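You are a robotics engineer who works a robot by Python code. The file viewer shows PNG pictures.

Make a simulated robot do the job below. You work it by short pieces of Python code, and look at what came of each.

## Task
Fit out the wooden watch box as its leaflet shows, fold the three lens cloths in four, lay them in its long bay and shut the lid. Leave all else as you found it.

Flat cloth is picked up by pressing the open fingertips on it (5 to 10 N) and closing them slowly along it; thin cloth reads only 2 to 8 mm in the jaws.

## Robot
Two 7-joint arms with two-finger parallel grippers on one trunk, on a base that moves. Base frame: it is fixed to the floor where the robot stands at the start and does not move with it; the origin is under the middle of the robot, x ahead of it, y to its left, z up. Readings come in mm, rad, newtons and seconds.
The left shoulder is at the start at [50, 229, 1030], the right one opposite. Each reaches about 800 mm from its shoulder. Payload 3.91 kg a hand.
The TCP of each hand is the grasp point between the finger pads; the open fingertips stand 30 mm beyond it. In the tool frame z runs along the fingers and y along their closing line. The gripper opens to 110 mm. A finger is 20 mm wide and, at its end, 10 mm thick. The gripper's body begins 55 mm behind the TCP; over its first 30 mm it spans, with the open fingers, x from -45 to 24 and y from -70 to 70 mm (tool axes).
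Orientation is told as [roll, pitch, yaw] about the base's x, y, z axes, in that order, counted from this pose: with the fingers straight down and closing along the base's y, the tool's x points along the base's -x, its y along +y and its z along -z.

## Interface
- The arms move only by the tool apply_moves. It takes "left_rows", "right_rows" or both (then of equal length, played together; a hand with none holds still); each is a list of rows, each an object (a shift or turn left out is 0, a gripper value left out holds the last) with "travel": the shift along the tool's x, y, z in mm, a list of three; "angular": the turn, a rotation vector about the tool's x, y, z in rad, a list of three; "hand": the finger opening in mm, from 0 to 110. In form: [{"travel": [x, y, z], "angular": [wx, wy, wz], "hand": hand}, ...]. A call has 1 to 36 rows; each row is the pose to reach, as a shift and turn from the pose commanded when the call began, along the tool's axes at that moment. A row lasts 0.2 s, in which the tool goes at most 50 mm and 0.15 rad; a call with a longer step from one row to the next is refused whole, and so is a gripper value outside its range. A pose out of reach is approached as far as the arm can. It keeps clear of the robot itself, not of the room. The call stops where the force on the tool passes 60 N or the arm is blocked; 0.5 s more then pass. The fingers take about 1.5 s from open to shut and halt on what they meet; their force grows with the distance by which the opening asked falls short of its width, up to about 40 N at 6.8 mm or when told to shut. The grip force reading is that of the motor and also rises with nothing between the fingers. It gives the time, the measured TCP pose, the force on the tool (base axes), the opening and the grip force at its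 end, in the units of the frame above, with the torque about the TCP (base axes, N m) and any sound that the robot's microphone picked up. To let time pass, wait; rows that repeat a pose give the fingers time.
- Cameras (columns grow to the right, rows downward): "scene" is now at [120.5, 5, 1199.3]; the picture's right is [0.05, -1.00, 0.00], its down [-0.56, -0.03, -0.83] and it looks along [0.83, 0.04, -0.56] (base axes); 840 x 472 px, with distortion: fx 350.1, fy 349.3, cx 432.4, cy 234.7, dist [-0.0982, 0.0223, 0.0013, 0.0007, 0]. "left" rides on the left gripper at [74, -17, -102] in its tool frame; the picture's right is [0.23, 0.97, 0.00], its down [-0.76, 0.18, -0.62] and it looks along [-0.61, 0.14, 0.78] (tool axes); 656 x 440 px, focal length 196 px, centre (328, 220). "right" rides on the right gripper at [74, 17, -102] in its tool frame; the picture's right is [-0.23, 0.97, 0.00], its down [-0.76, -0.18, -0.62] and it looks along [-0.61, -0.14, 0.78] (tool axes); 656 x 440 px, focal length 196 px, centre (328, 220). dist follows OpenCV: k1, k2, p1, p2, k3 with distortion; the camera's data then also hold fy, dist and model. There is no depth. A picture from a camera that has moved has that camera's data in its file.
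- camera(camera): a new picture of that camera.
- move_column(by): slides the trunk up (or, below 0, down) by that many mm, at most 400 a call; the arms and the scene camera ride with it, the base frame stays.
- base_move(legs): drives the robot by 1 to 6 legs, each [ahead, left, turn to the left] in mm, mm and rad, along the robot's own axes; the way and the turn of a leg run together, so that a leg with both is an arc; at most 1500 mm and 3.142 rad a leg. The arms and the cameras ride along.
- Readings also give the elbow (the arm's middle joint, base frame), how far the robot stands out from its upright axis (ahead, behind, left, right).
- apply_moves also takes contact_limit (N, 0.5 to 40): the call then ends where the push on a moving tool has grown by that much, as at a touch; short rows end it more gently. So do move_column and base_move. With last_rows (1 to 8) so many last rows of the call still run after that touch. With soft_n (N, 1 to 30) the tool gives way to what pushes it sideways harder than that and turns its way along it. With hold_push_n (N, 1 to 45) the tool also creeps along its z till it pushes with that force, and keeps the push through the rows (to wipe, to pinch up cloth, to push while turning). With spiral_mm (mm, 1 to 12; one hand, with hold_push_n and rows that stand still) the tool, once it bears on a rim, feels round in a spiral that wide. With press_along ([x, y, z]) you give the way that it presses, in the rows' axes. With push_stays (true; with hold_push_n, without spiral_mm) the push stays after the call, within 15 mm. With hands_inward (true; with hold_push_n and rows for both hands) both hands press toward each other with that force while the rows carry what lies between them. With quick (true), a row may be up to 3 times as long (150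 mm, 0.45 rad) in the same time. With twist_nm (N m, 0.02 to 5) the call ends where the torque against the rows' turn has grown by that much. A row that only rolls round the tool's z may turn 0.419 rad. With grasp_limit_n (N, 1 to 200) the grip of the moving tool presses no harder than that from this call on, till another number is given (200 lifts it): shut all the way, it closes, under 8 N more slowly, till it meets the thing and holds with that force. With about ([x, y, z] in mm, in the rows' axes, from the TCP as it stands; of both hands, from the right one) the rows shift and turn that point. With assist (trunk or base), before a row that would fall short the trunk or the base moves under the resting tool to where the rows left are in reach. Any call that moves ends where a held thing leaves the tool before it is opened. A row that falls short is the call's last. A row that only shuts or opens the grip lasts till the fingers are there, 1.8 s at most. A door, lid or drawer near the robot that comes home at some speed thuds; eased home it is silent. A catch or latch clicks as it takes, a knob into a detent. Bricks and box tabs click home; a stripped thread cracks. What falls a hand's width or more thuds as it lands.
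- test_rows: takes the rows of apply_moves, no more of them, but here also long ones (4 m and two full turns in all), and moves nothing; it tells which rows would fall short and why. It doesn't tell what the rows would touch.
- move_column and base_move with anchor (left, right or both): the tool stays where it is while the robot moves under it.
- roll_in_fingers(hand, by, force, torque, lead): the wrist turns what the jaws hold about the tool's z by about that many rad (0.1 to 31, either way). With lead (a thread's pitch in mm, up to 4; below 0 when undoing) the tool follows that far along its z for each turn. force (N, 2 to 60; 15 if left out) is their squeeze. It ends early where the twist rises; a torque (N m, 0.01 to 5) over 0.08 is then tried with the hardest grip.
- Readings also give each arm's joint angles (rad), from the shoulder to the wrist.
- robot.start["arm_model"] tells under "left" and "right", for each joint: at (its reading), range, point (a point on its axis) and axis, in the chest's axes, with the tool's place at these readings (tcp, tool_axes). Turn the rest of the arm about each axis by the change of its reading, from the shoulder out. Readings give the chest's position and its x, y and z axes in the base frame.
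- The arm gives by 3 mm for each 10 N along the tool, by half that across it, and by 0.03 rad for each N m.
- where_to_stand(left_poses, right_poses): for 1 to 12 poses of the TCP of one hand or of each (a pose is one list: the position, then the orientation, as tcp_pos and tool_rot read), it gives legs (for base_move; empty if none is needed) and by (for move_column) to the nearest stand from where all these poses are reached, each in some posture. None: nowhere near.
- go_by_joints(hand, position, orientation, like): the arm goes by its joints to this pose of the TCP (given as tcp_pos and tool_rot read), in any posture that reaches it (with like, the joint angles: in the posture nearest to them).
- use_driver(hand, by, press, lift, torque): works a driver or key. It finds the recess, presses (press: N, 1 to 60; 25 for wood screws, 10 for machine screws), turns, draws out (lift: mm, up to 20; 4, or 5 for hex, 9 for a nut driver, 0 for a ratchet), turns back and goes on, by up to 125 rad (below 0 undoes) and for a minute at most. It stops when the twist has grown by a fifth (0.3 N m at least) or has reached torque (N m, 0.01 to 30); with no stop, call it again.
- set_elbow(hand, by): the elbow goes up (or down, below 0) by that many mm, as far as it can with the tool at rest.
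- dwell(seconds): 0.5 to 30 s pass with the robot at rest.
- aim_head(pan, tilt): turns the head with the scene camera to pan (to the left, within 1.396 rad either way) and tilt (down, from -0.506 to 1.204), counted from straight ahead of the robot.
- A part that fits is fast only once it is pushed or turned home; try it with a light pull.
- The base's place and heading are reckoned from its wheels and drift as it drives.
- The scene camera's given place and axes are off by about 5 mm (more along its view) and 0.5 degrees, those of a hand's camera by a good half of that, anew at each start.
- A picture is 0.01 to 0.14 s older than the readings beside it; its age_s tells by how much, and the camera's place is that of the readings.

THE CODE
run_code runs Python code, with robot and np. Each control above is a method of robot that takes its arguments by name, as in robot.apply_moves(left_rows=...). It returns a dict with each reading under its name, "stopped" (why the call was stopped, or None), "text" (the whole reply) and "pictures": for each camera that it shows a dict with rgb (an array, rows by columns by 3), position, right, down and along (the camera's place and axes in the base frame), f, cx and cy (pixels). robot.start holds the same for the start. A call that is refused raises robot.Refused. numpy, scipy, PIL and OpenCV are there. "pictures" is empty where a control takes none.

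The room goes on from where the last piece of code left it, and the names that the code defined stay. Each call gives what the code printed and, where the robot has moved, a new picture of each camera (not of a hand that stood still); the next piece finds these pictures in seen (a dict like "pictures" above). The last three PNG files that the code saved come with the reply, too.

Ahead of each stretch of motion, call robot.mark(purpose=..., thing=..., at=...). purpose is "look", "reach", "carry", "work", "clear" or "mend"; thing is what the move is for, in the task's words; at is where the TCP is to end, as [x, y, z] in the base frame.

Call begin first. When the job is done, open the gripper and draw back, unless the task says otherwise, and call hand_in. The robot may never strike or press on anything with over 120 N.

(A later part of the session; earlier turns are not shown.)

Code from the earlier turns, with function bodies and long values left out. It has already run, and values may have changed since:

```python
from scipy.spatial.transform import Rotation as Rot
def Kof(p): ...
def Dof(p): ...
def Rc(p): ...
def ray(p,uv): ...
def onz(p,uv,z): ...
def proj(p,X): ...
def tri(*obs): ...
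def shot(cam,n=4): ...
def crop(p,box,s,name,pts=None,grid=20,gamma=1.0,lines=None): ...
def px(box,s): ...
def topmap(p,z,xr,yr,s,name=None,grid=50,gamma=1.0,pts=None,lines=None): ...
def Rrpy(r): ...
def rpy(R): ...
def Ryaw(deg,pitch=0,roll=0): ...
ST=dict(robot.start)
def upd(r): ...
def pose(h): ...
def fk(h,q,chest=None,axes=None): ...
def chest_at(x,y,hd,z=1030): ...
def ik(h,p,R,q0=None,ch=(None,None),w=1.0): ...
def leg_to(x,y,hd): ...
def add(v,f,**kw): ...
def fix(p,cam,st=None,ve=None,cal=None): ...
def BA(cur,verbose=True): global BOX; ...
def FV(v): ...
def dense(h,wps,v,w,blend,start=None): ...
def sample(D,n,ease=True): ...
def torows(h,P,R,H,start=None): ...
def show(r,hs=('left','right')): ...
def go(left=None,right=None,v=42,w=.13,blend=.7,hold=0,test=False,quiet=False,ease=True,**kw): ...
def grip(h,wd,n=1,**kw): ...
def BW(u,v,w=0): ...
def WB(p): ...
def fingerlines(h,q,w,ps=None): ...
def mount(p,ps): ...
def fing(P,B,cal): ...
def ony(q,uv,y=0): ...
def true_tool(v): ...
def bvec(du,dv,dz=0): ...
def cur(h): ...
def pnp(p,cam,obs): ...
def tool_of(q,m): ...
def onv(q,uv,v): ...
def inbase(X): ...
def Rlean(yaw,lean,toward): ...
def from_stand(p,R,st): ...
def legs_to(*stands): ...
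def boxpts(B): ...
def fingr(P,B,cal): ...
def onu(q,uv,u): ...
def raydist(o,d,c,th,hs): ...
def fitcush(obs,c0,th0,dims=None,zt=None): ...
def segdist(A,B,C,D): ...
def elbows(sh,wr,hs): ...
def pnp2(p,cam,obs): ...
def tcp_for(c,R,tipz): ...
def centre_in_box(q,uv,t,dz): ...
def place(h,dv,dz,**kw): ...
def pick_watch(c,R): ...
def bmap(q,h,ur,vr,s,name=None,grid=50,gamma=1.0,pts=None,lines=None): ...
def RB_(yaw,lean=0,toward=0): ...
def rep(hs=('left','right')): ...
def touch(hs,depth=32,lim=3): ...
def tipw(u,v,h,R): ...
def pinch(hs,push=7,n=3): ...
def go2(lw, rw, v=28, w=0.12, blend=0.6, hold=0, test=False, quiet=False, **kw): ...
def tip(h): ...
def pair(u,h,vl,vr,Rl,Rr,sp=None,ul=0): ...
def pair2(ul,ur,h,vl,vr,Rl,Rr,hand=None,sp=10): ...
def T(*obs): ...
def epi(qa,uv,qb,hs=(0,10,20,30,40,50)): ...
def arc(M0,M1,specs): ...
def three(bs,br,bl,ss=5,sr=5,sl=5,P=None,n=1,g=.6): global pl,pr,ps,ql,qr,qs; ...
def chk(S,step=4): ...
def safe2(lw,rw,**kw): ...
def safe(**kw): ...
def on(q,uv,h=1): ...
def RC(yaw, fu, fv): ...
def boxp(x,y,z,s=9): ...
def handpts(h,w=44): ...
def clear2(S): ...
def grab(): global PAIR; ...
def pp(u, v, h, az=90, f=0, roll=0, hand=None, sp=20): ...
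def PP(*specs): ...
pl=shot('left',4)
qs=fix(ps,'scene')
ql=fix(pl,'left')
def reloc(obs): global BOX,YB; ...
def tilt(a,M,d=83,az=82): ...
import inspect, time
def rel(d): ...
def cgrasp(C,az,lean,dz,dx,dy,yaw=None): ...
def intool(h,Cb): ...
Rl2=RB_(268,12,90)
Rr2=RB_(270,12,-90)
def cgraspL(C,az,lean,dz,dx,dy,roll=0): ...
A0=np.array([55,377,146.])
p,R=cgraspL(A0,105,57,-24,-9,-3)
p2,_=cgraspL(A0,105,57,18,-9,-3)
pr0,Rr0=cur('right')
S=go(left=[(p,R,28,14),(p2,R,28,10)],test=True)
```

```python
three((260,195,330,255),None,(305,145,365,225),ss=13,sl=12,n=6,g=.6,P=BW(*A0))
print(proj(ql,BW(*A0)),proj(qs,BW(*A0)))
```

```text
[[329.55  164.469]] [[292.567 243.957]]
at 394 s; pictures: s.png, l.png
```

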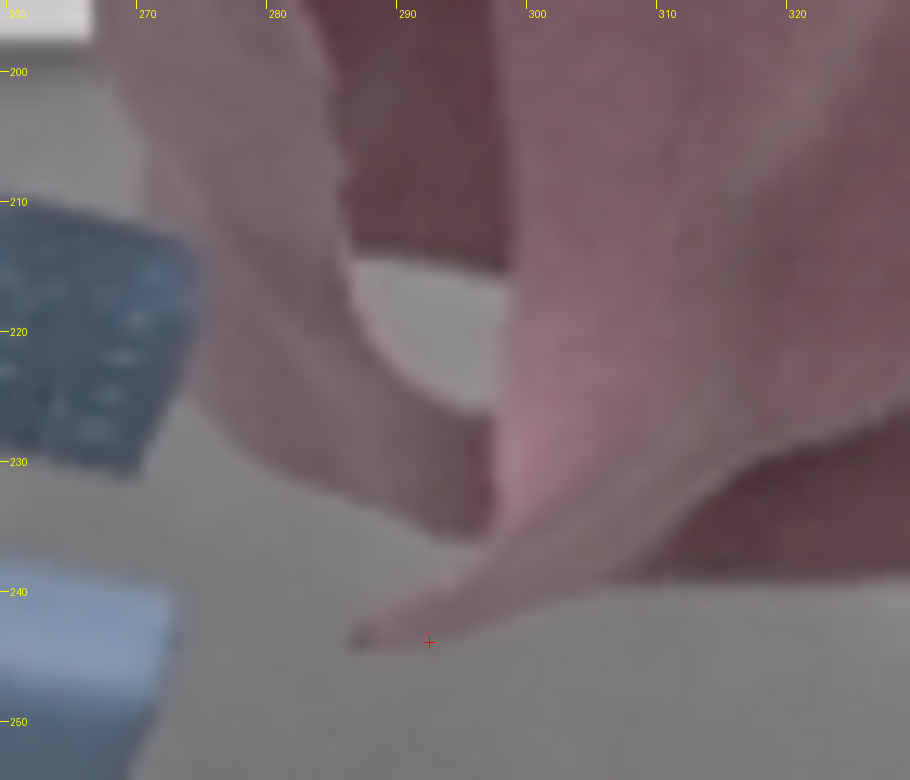

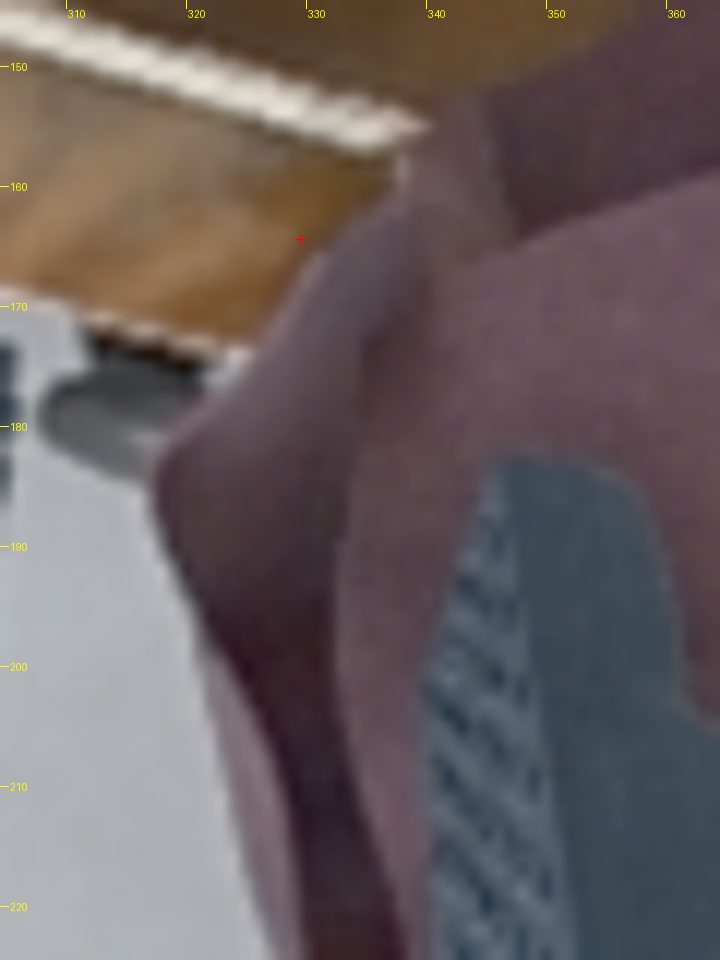

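```python
def best(sp,curve,qa,qb):
    c=np.array(curve,float);t=np.linspace(0,len(c)-1,80);cc=np.c_[np.interp(t,range(len(c)),c[:,0]),np.interp(t,range(len(c)),c[:,1])]
    o=[(T((qa,sp),(qb,l)),l) for l in cc];i=int(np.argmin([x[0][1][0] for x in o]));return o[i][0][0],o[i][0][1][0],o[i][1].round(1)
outl=[(343,152),(338,161),(331,166),(326,174),(318,182),(317,186),(321,198),(328,210),(330,222)]
for s in [(286.5,244),(294,239),(297.5,234),(298,222),(298,205),(297,242),(306,239)]:
    X,e,l=best(s,outl,qs,ql);print(s,l,X,e,intool('left',X))
outc=[(360,160),(347,165),(338,169),(334,176),(332.5,190),(333,205),(338,222)]
for s in [(280,231),(290,235),(296,236),(287,218),(290,223),(296,226.5),(285,205)]:
    X,e,l=best(s,outc,qs,ql);print('C',s,l,X,e,intool('left',X))
```

```text
(286.5, 244) [339.5 158.4] [ 58.8 386.4 141.3] 0.0 [18.2  9.1 19.5]
(294, 239) [324.1 175.9] [ 53.8 372.2 155.5] 0.0 [-0.4  0.6 22.2]
(297.5, 234) [317.3 186.8] [ 52.1 365.  165.3] 0.1 [-12.2  -2.9  22.4]
(298, 222) [322.2 200.1] [ 59.5 363.5 175.9] 0.2 [-22.9   3.8  19.4]
(298, 205) [329.  215.9] [ 69.8 362.3 189.5] 0.1 [-36.4  13.4  15.2]
(297, 242) [338.4 160.2] [ 62.6 375.9 140.3] 0.0 [13.  10.1 29.4]
(306, 239) [328.3 170.3] [ 60.2 362.8 148.4] 0.0 [-0.3  4.3 35.1]
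C (280, 231) [332.9 186.1] [ 57.8 386.1 163.6] 0.0 [-0.5  8.   7.4]
C (290, 235) [355.1 161.9] [ 72.8 386.8 140.5] 0.0 [17.1 22.7 22.6]
C (296, 236) [343.7 166.5] [ 67.9 377.3 144.4] 0.0 [ 9.6 15.5 27.1]
C (287, 218) [332.9 201.8] [ 64.7 376.6 175.8] 0.1 [-16.7  12.2  10. ]
C (290, 223) [332.7 194.9] [ 63.7 375.1 169.8] 0.2 [-12.3  10.9  14.2]
C (296, 226.5) [332.8 187.2] [ 64.5 370.7 163.2] 0.2 [-9.2 10.5 21.6]
C (285, 205) [336.5 216.8] [ 70.9 376.7 188.3] 0.2 [-28.   18.2   4.5]
at 394 s; pictures: none, as the robot has not moved
```

```python
for s in [(286.5,244),(297.5,234)]:
  for h in (138,142,146,150,154,158,162,166):
    X=on(qs,s,h);print(s,X,proj(ql,BW(*X)).round(1),intool('left',X))
crop(pl,(305,145,365,225),12,'l.png',gamma=.45,grid=10,pts=proj(ql,[BW(*on(qs,(286.5,244),h)) for h in (138,142,146,150,154,158)]))
```

```text
(286.5, 244) [ 61.6 388.3 138. ] [[344.5 154.9]] [21.6 12.3 20.3]
(286.5, 244) [ 58.2 386.  142. ] [[338.5 159.2]] [17.5  8.4 19.3]
(286.5, 244) [ 54.8 383.7 146. ] [[332.5 163.5]] [13.4  4.5 18.2]
(286.5, 244) [ 51.5 381.5 150. ] [[326.8 167.7]] [ 9.4  0.8 17.1]
(286.5, 244) [ 48.1 379.2 154. ] [[321.  171.9]] [ 5.3 -3.1 16.1]
(286.5, 244) [ 44.7 376.9 158. ] [[315.3 176. ]] [ 1.2 -7.  15.1]
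(286.5, 244) [ 41.4 374.6 162. ] [[309.8 180.1]] [ -2.9 -10.8  14. ]
(286.5, 244) [ 38.  372.3 166. ] [[304.2 184.1]] [ -7.  -14.7  13. ]
(297.5, 234) [ 76.6 379.9 138. ] [[355.4 161.1]] [15.1 24.6 30.4]
(297.5, 234) [ 73.  377.7 142. ] [[349.6 165. ]] [11.1 20.6 29.2]
(297.5, 234) [ 69.5 375.5 146. ] [[344.  168.9]] [ 7.1 16.6 28.1]
(297.5, 234) [ 65.9 373.3 150. ] [[338.4 172.7]] [ 3.1 12.6 26.9]
(297.5, 234) [ 62.3 371.2 154. ] [[332.8 176.4]] [-0.9  8.5 25.7]
(297.5, 234) [ 58.7 369.  158. ] [[327.3 180.2]] [-4.9  4.5 24.5]
(297.5, 234) [ 55.2 366.8 162. ] [[321.9 183.9]] [-8.9  0.5 23.4]
(297.5, 234) [ 51.6 364.7 166. ] [[316.6 187.5]] [-12.9  -3.5  22.1]
at 394 s; pictures: l.png
```

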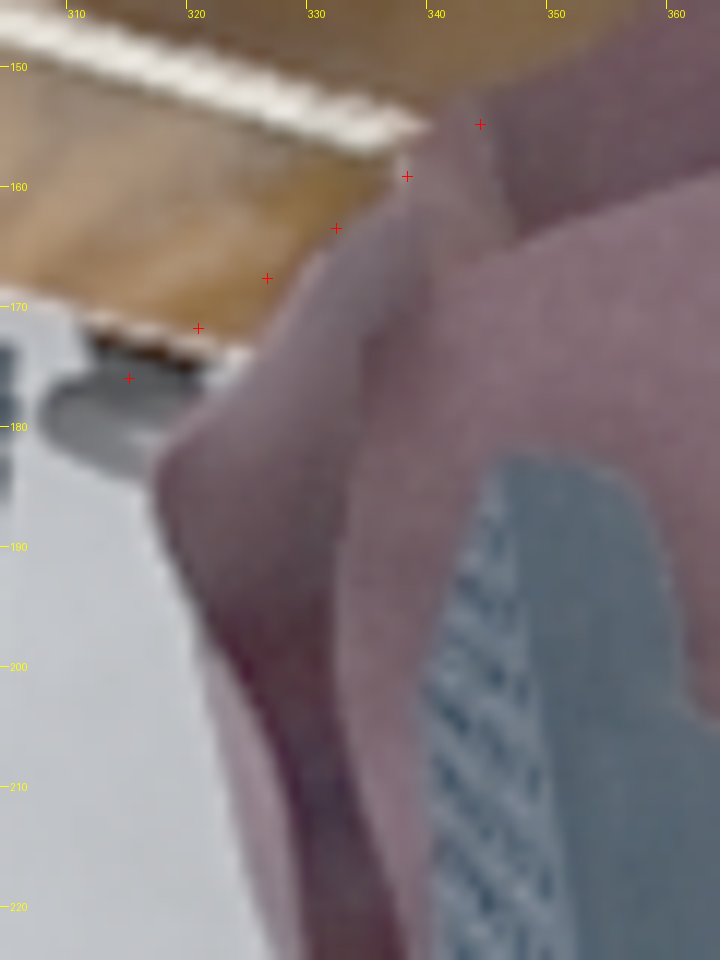

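```python
p,R=cur('left');t=p+30*R[:,2]
R2=R@Rot.from_rotvec([0,0,np.radians(20)]).as_matrix()
t1=t+R@np.array([3,0,8.])+R2[:,1]*-3.5;t2=t1+R[:,2]*32
robot.mark(purpose='mend',thing='pink lens cloth',at=list(t2-30*R[:,2]))
r=safe(left=[(t1-30*R[:,2],R2,21,8),(t2-30*R[:,2],R2,21,8)],hold=1)
three((250,185,340,265),None,(285,140,385,235),ss=10,sl=9,n=1,g=.6)
```

```text
t 396.2 stopped: None
  left [620.4, 289.8, 906.6] [  27.9  -52.  -117. ] F [-1.0, 0.2, -0.1] T [-0.04, -0.08, 0.15] w 21.3 g 0.2 q [ 1.89  1.67 -1.95  2.44 -1.04  0.7   2.05] el [423.0, 689.9, 1018.2]
   ["left joints allow a turn about the tool's z of: [5.061, -0.873]", 'stops so far: 1']
at 397 s; pictures: scene, left, s.png, l.png
```

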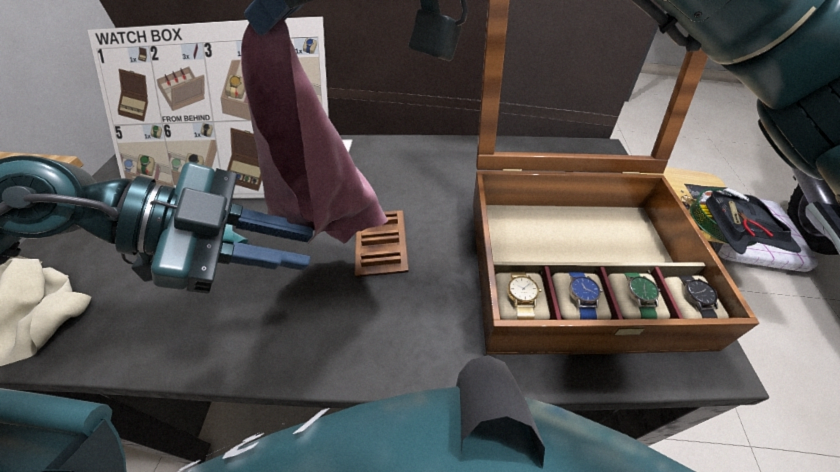

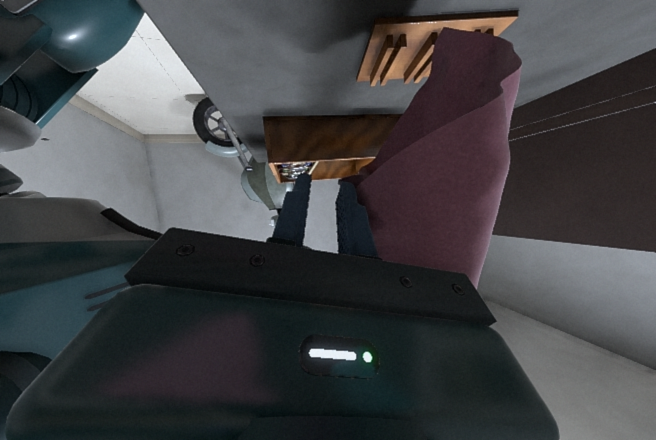

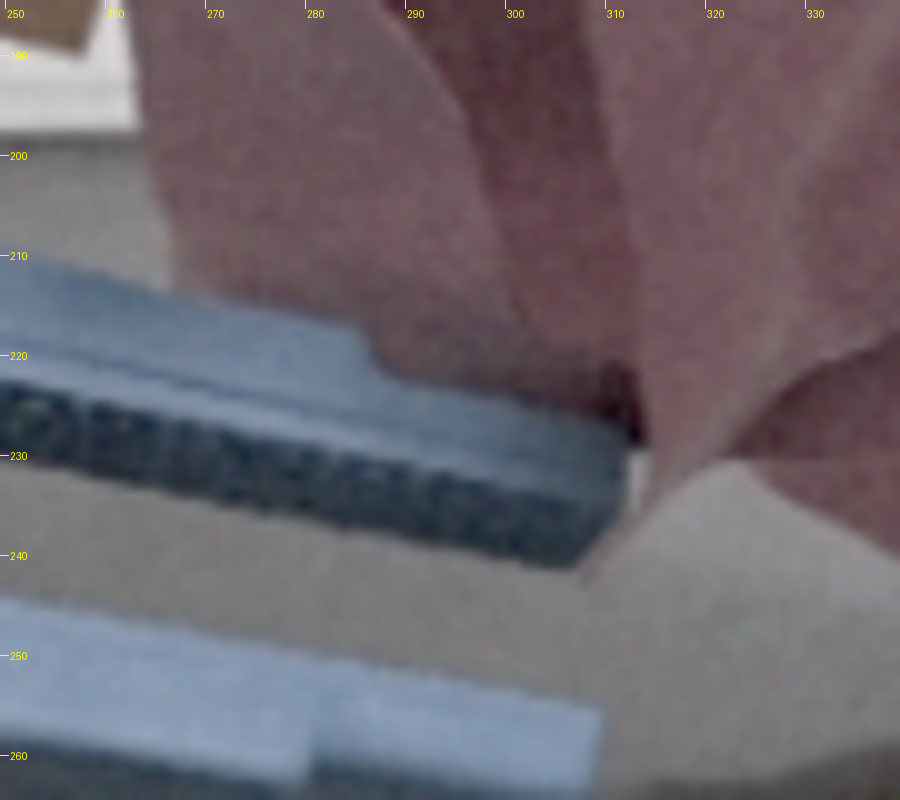

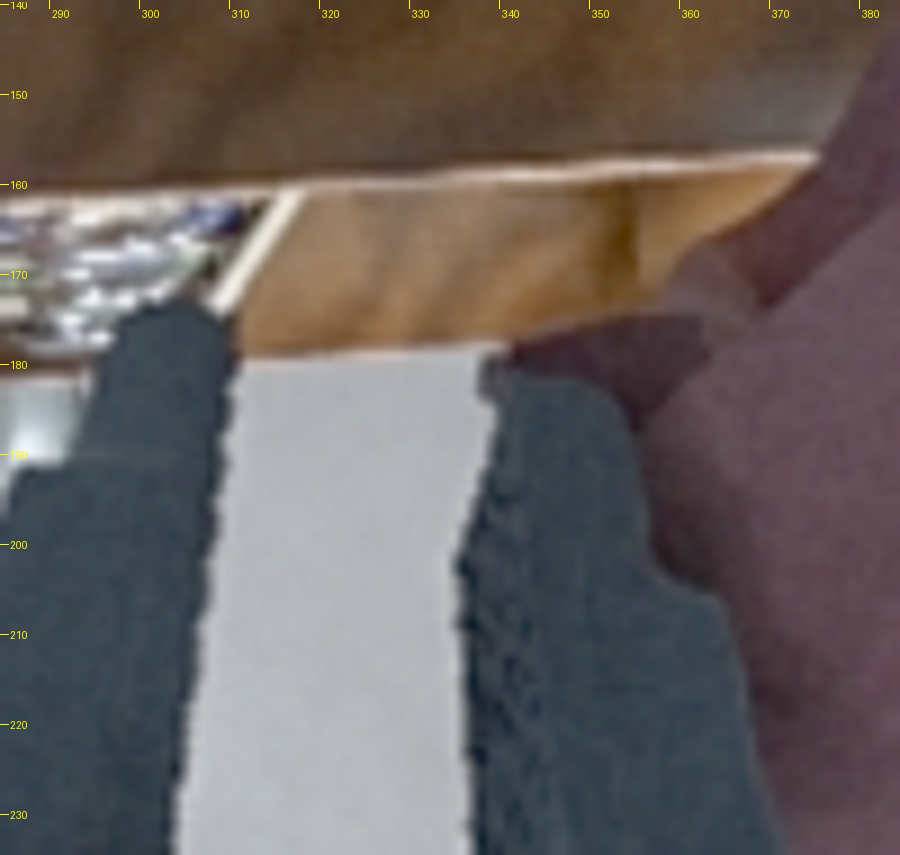

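```python
time.sleep(1.5)
three((270,195,350,265),None,(310,150,390,220),ss=11,sl=11,n=4,g=.55)
```

```text
at 397 s; pictures: s.png, l.png
```

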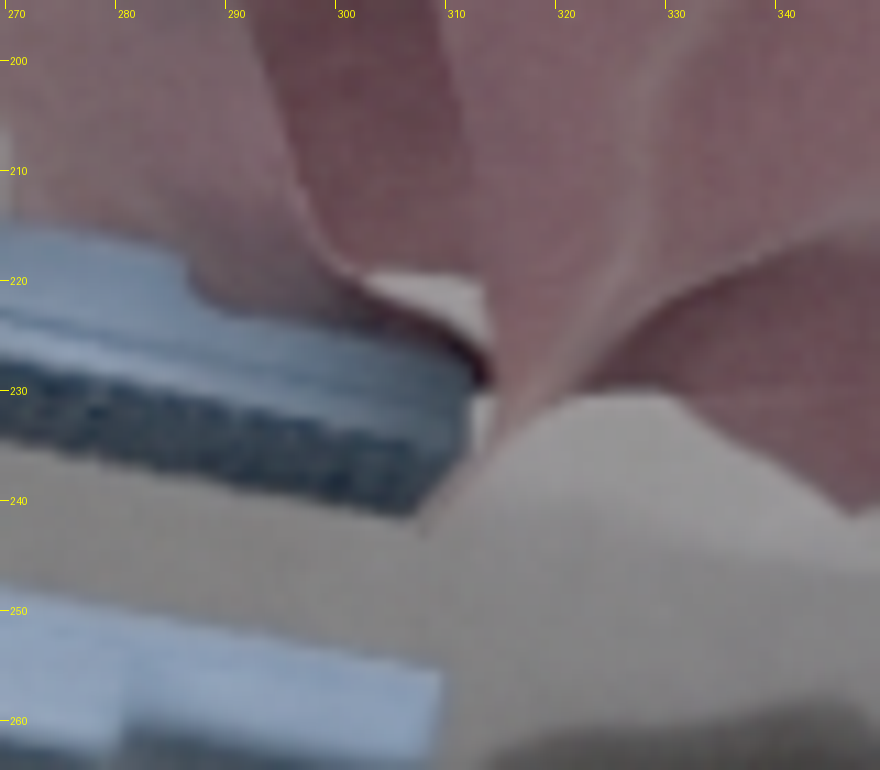

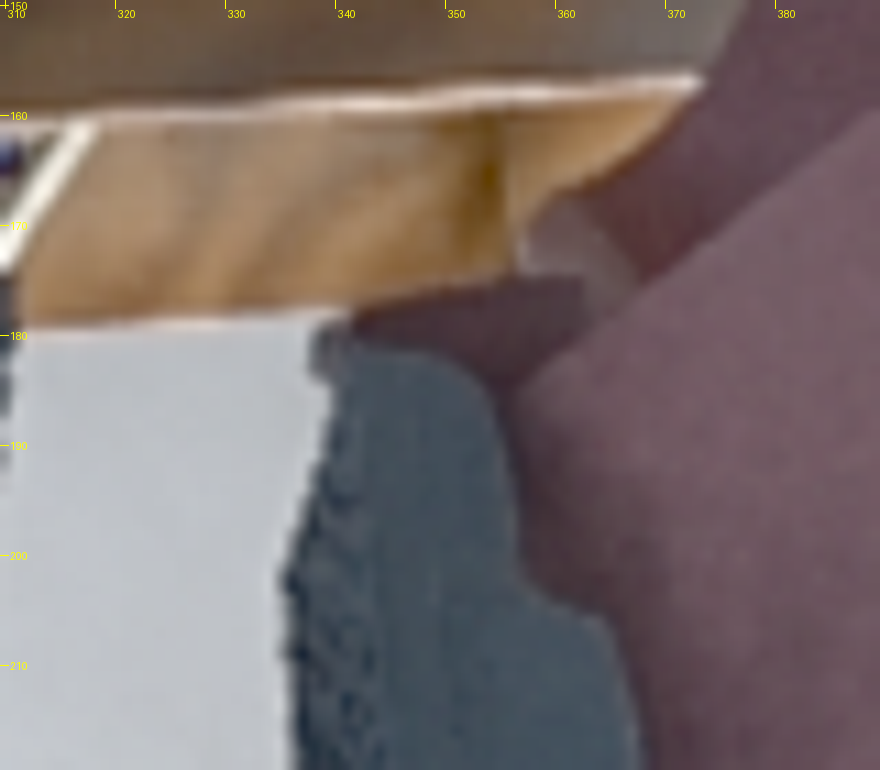

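```python
p,R=cur('left')
p1=p+R@np.array([0,7,-17.])
robot.mark(purpose='mend',thing='pink lens cloth',at=list(p1))
r=safe(left=[(p1,R,24,6)],hold=4)
three((250,190,340,265),None,(295,145,385,225),ss=10,sl=10,n=2,g=.55)
```

```text
t 398.9 stopped: None
  left [625.8, 302.8, 917.8] [  27.9  -52.  -117. ] F [-1.0, 0.5, 0.0] T [-0.05, -0.07, 0.14] w 23.3 g 0.1 q [ 1.91  1.7  -1.92  2.41 -0.98  0.77  2.01] el [414.0, 692.0, 1014.8]
   ["left joints allow a turn about the tool's z of: [5.061, -0.873]", 'stops so far: 1']
at 400 s; pictures: scene, left, s.png, l.png
```

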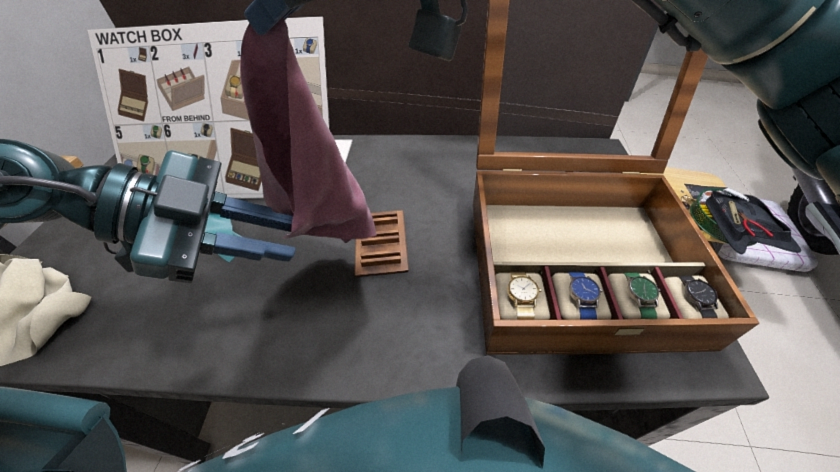

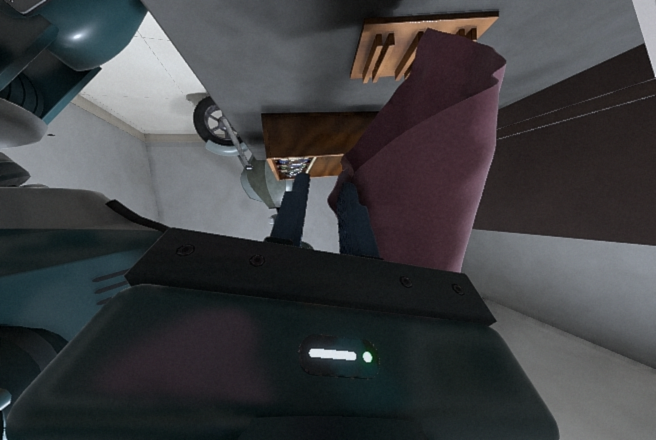

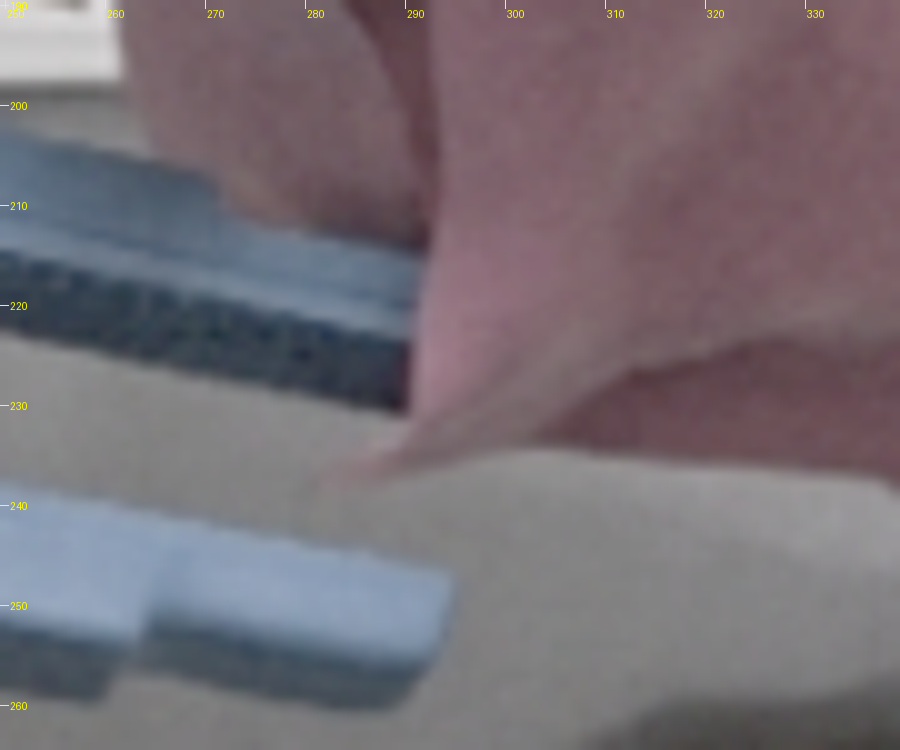

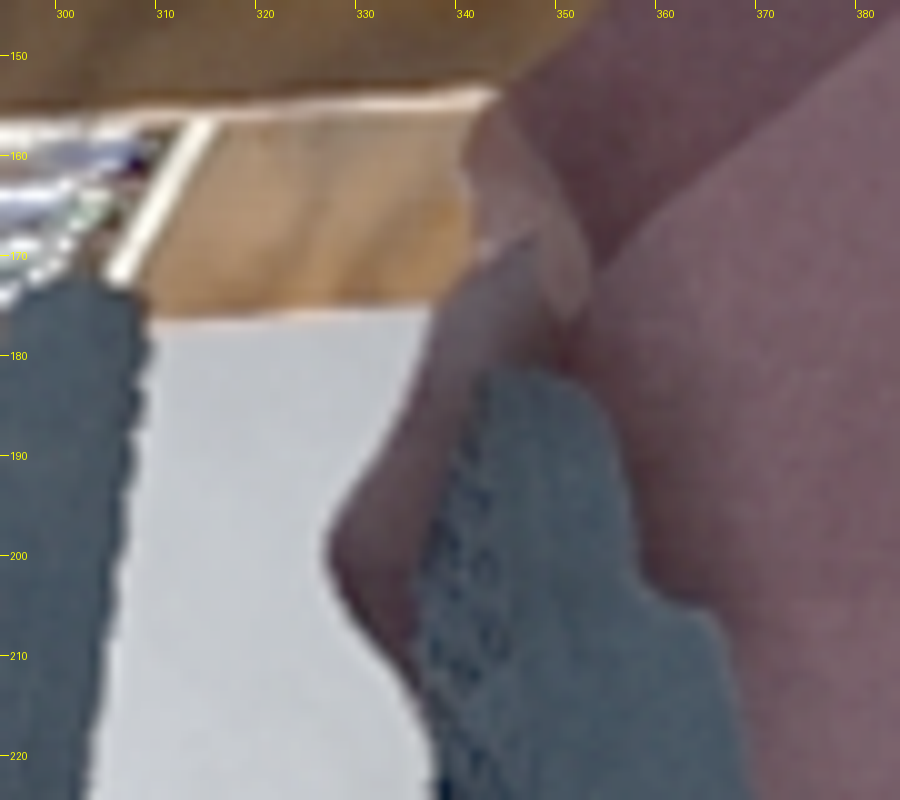

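```python
for h in (138,142,146,150,154):
    X=on(qs,(280.5,238.5),h);print(X,proj(ql,BW(*X)).round(1),intool('left',X))
outl=[(348,168),(340,173),(337,180),(333,189),(327,199),(330,206),(337,216)]
for s in [(286,235),(290.5,231),(291.5,220),(293,205)]:
    X,e,l=best(s,outl,qs,ql);print(s,l,X,e,intool('left',X))
```

```text
[ 69.4 397.6 138. ] [[346.3 160.7]] [28.2  9.6 -9. ]
[ 65.9 395.2 142. ] [[340.7 168.1]] [ 23.    7.2 -10. ]
[ 62.4 392.8 146. ] [[335.3 175.2]] [ 17.7   4.9 -11. ]
[ 59.  390.4 150. ] [[330.3 182. ]] [ 12.5   2.6 -12. ]
[ 55.5 388.  154. ] [[325.2 188.7]] [  7.2   0.3 -13. ]
(286, 235) [346.2 169.1] [ 71.1 390.4 142.2] 0.0 [21.  11.9 -5.1]
(290.5, 231) [327.5 200.2] [ 58.9 375.4 162.1] 0.1 [-5.8  5.1 -6.5]
(291.5, 220) [335.4 213.7] [ 64.5 372.6 173.1] 0.0 [-15.   13.4  -9. ]
(293, 205) [337. 216.] [ 70.6 368.9 180.3] 6.3 [-21.6  21.1  -8.6]
at 400 s; pictures: none, as the robot has not moved
```

```python
p,R=cur('left')
robot.mark(purpose='mend',thing='pink lens cloth',at=list(p+R@np.array([10,9,11.])))
r=go(left=[(p+R@np.array([10,3,11.]),R,24,6)],hold=0,ease=False,quiet=True)
three((250,190,340,265),None,(295,145,385,225),ss=10,sl=10,n=2,g=.55)
```

```text
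at 401 s; pictures: scene, left, s.png, l.png
```

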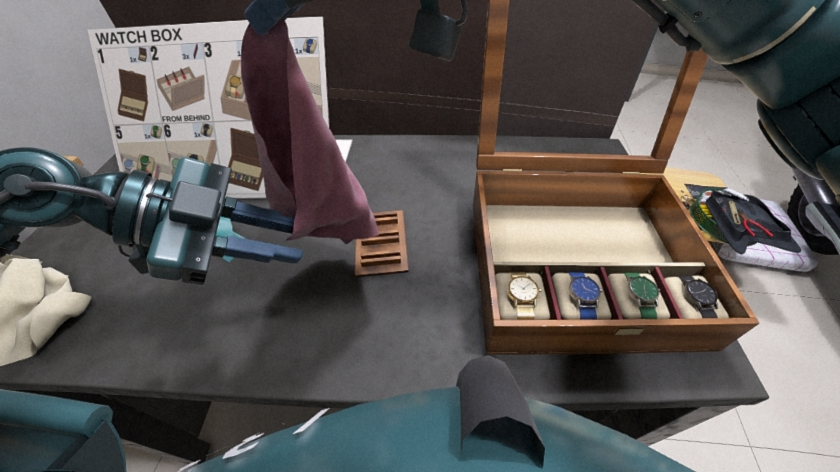

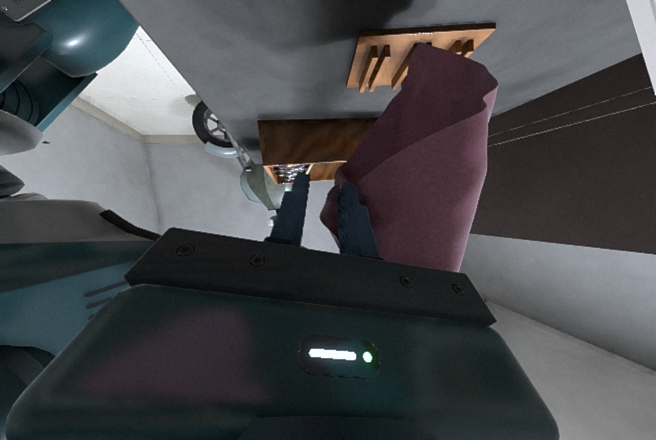

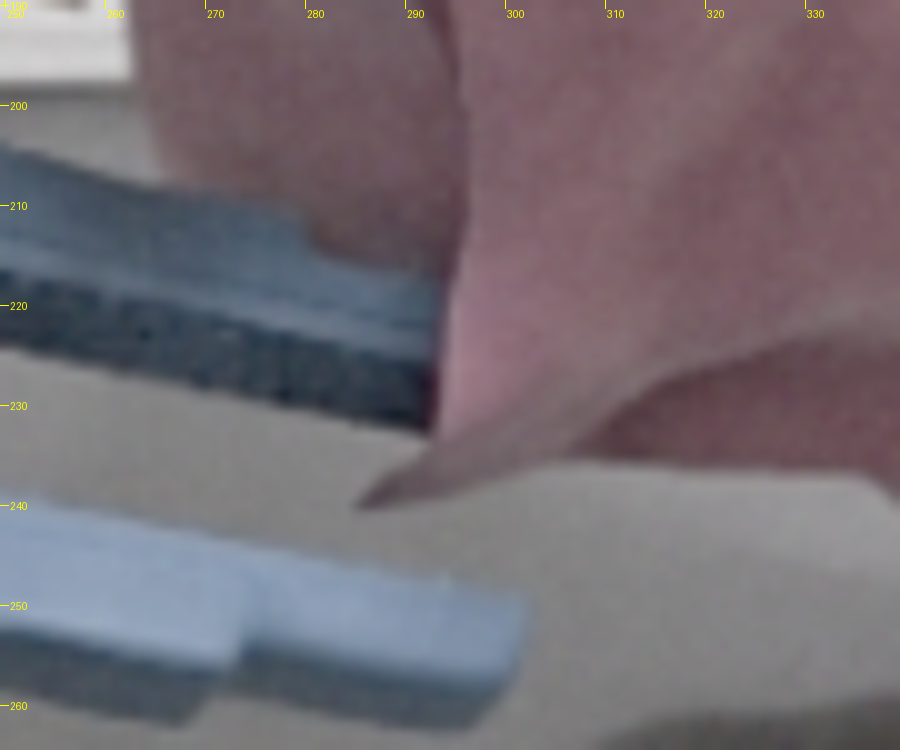

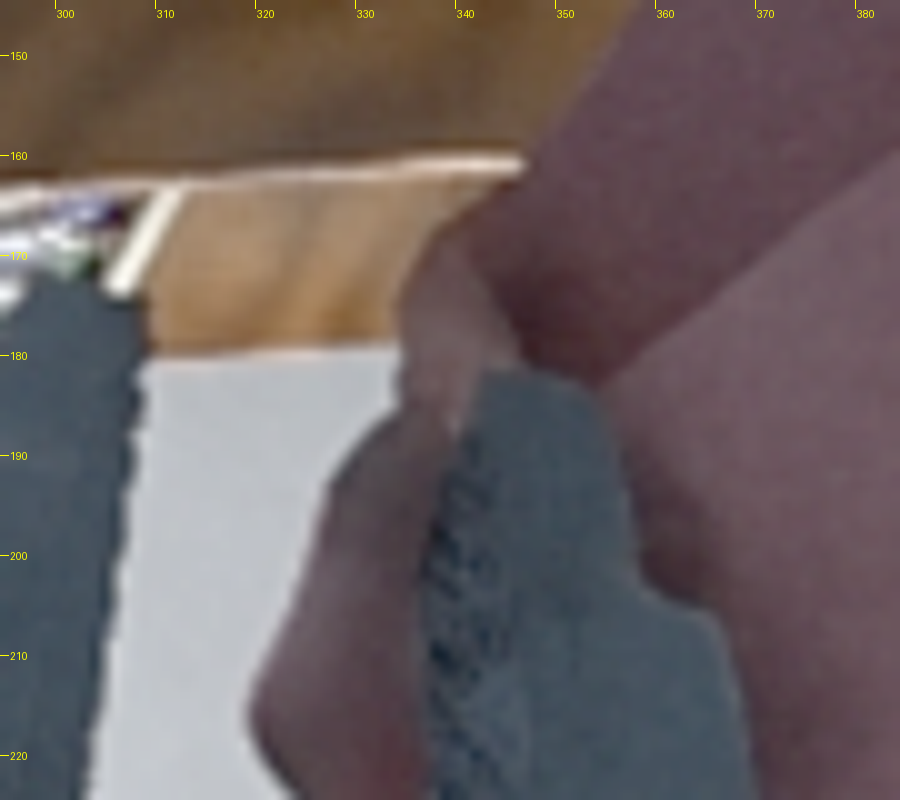

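```python
p,R=cur('left')
r=go(left=[(p+R@np.array([0,5,2.]),R,0,3)],hold=3,ease=False)
if ST['left_gripper_width']<3.5 and ST['left_gripper_width']>1:
    Rs=[RB_(40,48,256),RB_(0,36,262),RB_(315,24,268),Rr2];Ps=[(128,366,340),(122,366,325),(116,372,300),(112,388,275)]
    Ls=[RB_(283,52,103),RB_(278,42,98),RB_(272,28,93),Rl2];Pl=[(75,415,165),(90,470,190),(103,535,230),(112,598,275)]
    lw=[(tipw(*a,b),b,0,22) for a,b in zip(Pl,Ls)];rw=[(tipw(*a,b),b,0,22) for a,b in zip(Ps,Rs)]
    S=go2(lw,rw,w=.14,test=True);chk(S,6);print(clear2(S))
three((250,190,340,265),None,(295,145,385,225),ss=10,sl=10,n=2,g=.55)
```

```text
t 403.5 stopped: None
  left [637.2, 297.1, 905.0] [  27.9  -52.  -117. ] F [-1.0, 0.5, -0.3] T [-0.08, -0.09, 0.14] w 1.8 g 40.3 q [ 1.87  1.65 -1.94  2.37 -0.98  0.71  1.98] el [428.9, 689.0, 1020.2]
   ["left joints allow a turn about the tool's z of: [4.887, -1.047]", 'stops so far: 1']
23 rows; every row is in reach
left 0 [ 69. 376. 143.] [ 1.88  1.66 -1.93  2.36 -0.97  0.75  2.02] 0.0 [-203.  752.  270.]
left 6 [ 81. 439. 176.] [ 1.97  1.66 -1.79  2.18 -0.9   1.15  2.29] 0.0 [-203.  752.  272.]
left 12 [ 96. 500. 209.] [ 2.06  1.55 -1.71  1.96 -0.93  1.52  2.24] 0.0 [-174.  749.  289.]
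left 18 [107. 564. 251.] [ 2.17  1.42 -1.66  1.75 -1.05  1.86  2.15] 0.0 [-142.  740.  315.]
left -1 [112. 598. 275.] [ 2.36  1.34 -1.81  1.64 -1.13  1.99  2.06] 0.0 [-132.  733.  339.]
right 0 [132. 368. 346.] [ 1.7   0.16 -1.1   1.69 -1.65  1.09 -2.73] 0.0 [ 39. -71. 329.]
right 6 [126. 366. 333.] [ 1.8   0.06 -1.13  1.48 -1.43  1.3  -2.1 ] 0.0 [ 37. -40. 357.]
right 12 [120. 369. 313.] [ 1.89 -0.05 -1.21  1.3  -1.3   1.45 -1.39] 0.0 [ 31.  -6. 382.]
right 18 [115. 379. 288.] [ 1.97 -0.19 -1.33  1.12 -1.22  1.56 -0.67] 0.0 [ 18.  40. 402.]
right -1 [112. 388. 275.] [ 2.01 -0.3  -1.4   0.97 -1.17  1.63 -0.3 ] 0.0 [  7.  73. 407.]
sep [212, 205, 198, 192, 187, 183, 179, 176, 174, 173, 171, 170, 170, 171, 173, 177, 180, 184, 189, 194, 201, 207, 210]
[111, 115, 120, 124, 126, 125, 125, 125, 127, 128, 129, 131, 134, 138, 143, 149, 151, 139, 130, 122, 117, 115, 114]
at 404 s; pictures: scene, left, s.png, l.png
```

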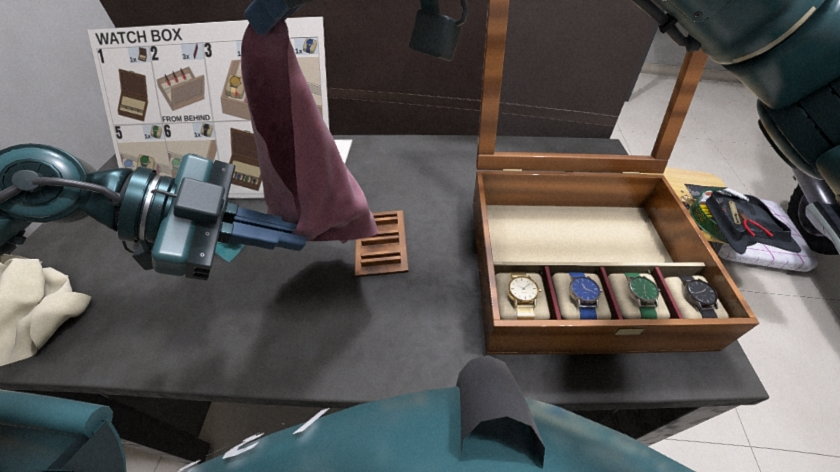

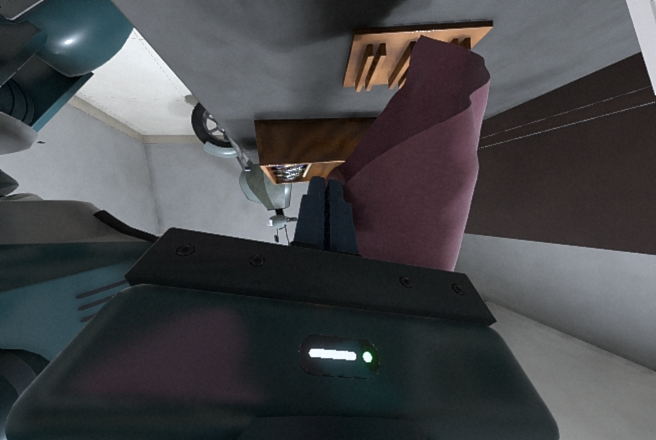

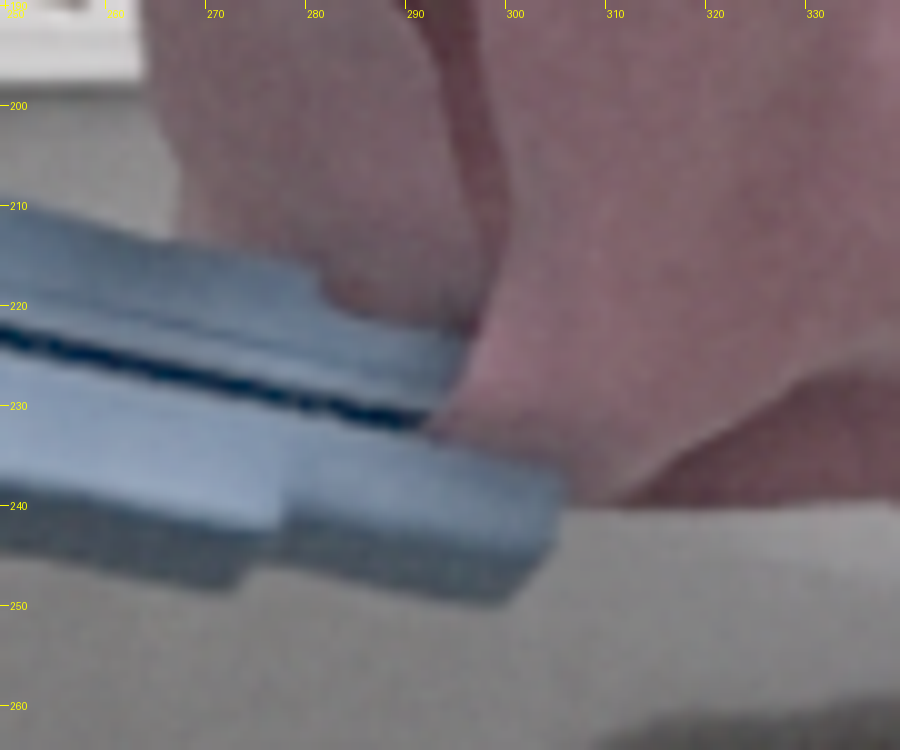

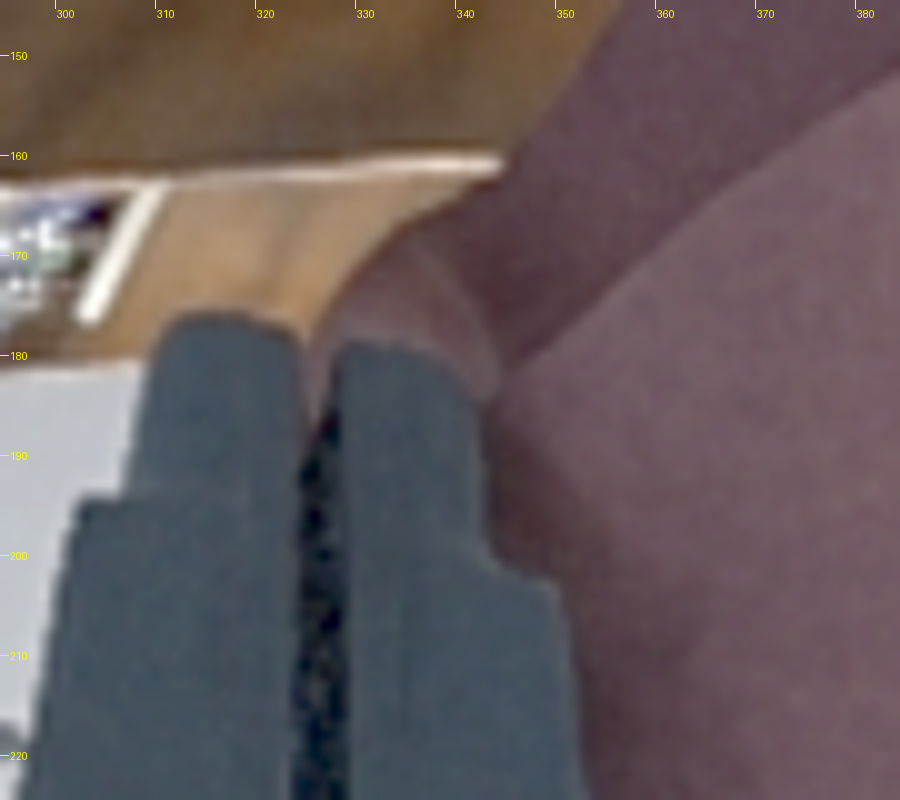

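```python
robot.mark(purpose='work',thing='pink lens cloth',at=list(lw[-1][0]))
r=safe2(lw,rw,w=.14,hold=6)
rep()
three((20,40,360,330),None,None,ss=3)
```

```text
t 409.9 stopped: None
  left [716.4, 498.0, 1054.1] [   0.5  -11.9 -100.1] F [-0.1, 0.5, 0.3] T [-0.09, -0.06, 0.03] w 1.8 g 39.9 q [ 2.2   1.35 -1.62  1.65 -1.16  2.02  2.08] el [498.9, 660.0, 1080.0]
  right [684.9, 278.0, 1053.5] [  0.1  11.8 -97.9] F [-0.3, 0.2, 0.3] T [-0.03, -0.04, 0.0] w 1.8 g 40.2 q [ 2.   -0.3  -1.38  0.97 -1.19  1.64 -0.3 ] el [538.3, -12.1, 1154.1]
   ["left joints allow a turn about the tool's z of: [5.061, -0.873]", "right joints allow a turn about the tool's z of: [3.491, -2.618]", 'stops so far: 1']
left box [112.  603.6 305.2] yaw 268.1 w 1.8 F [-0.1, 0.5, 0.3] el [-126.  733.  331.]
right box [112.1 381.4 304.6] yaw 270.3 w 1.8 F [-0.3, 0.2, 0.3] el [  8.  73. 405.]
at 410 s; pictures: scene, right, left, s.png
```

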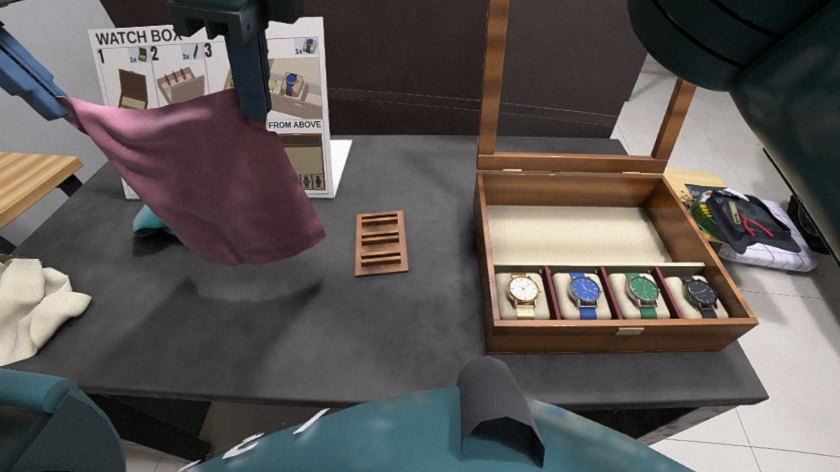

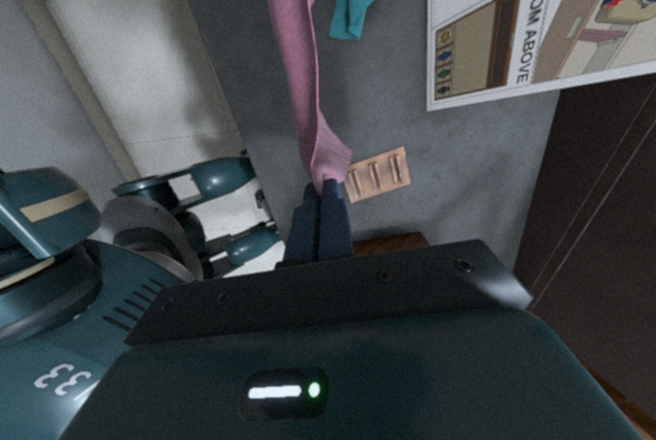

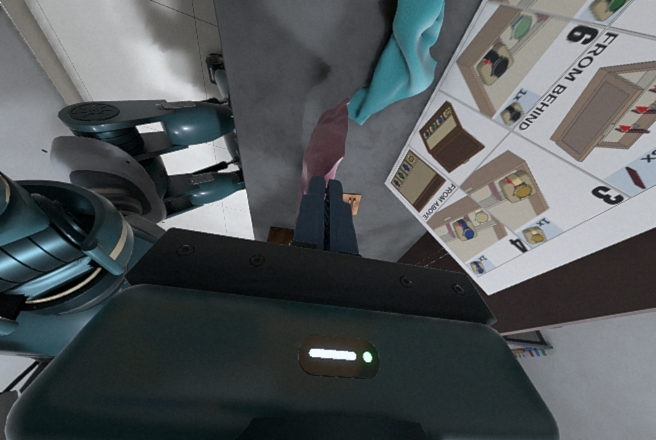

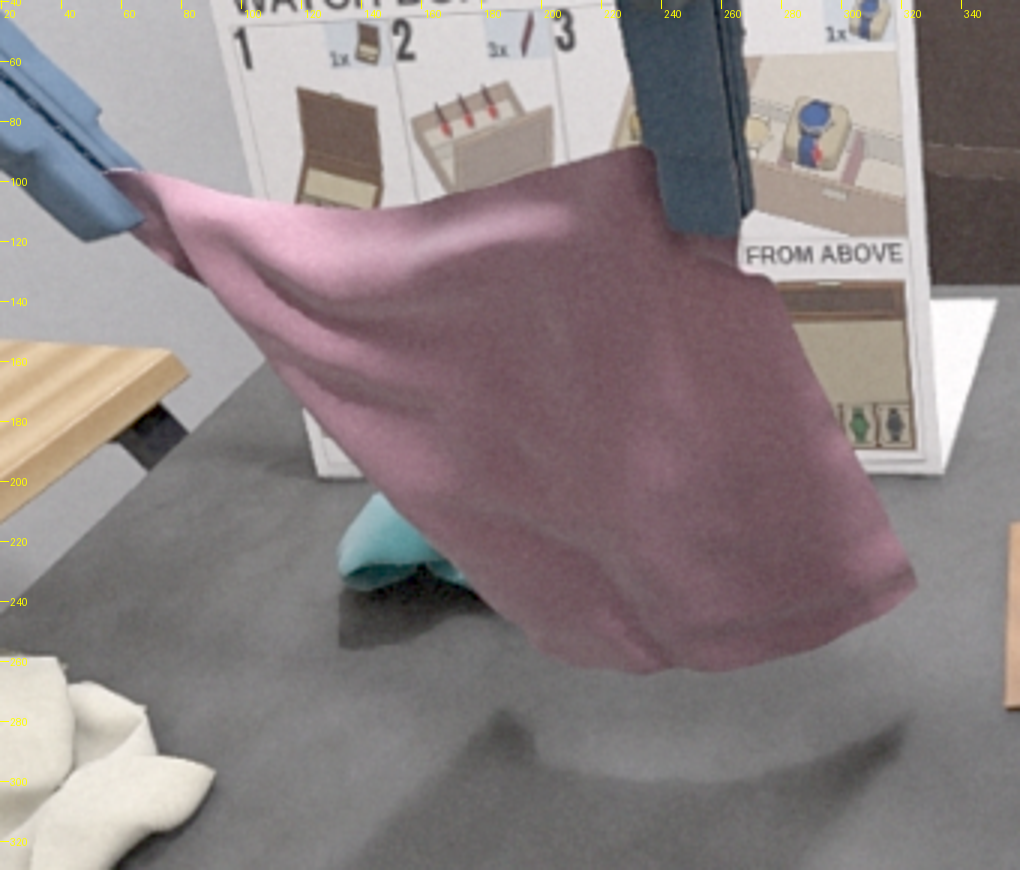

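```python
vl,vr=606,383
path=[(108,246,10),(113,226,8),(108,206,8),(68,183,12),(-24,100,14)]
W=[pair2(u,u,h,vl,vr,Rl2,Rr2,0,sp) for u,h,sp in path]
lw=[w[0] for w in W];rw=[w[1] for w in W]
robot.mark(purpose='work',thing='pink lens cloth',at=list(lw[-1][0]))
r=safe2(lw,rw,hold=1)
rep()
three((20,130,380,420),(200,0,440,220),(240,0,440,220),ss=2.8,sr=4,sl=4)
```

```text
t 415.4 stopped: None
  left [582.8, 525.5, 878.9] [   0.5  -11.9 -100.2] F [-0.2, 0.5, -0.1] T [-0.1, -0.07, 0.04] w 1.8 g 39.8 q [ 2.    2.   -1.73  2.28 -1.36  1.78  1.96] el [329.1, 691.1, 978.9]
  right [549.9, 291.8, 878.2] [  0.   12.  -98.1] F [0.0, 0.4, 0.1] T [-0.05, 0.0, 0.01] w 1.8 g 39.9 q [ 1.82 -0.21 -1.62  1.73 -1.4   1.23  0.27] el [559.9, -45.9, 1101.0]
   ["left joints allow a turn about the tool's z of: [4.887, -1.047]", "right joints allow a turn about the tool's z of: [2.967, -3.142]", 'stops so far: 1']
left box [-24.1 611.9 130. ] yaw 268.0 w 1.8 F [-0.2, 0.5, -0.1] el [-299.  740.  230.]
right box [-23.5 375.8 129.3] yaw 270.1 w 1.8 F [0.0, 0.4, 0.1] el [ 34.  43. 352.]
at 416 s; pictures: scene, right, left, s.png, r.png, l.png
```

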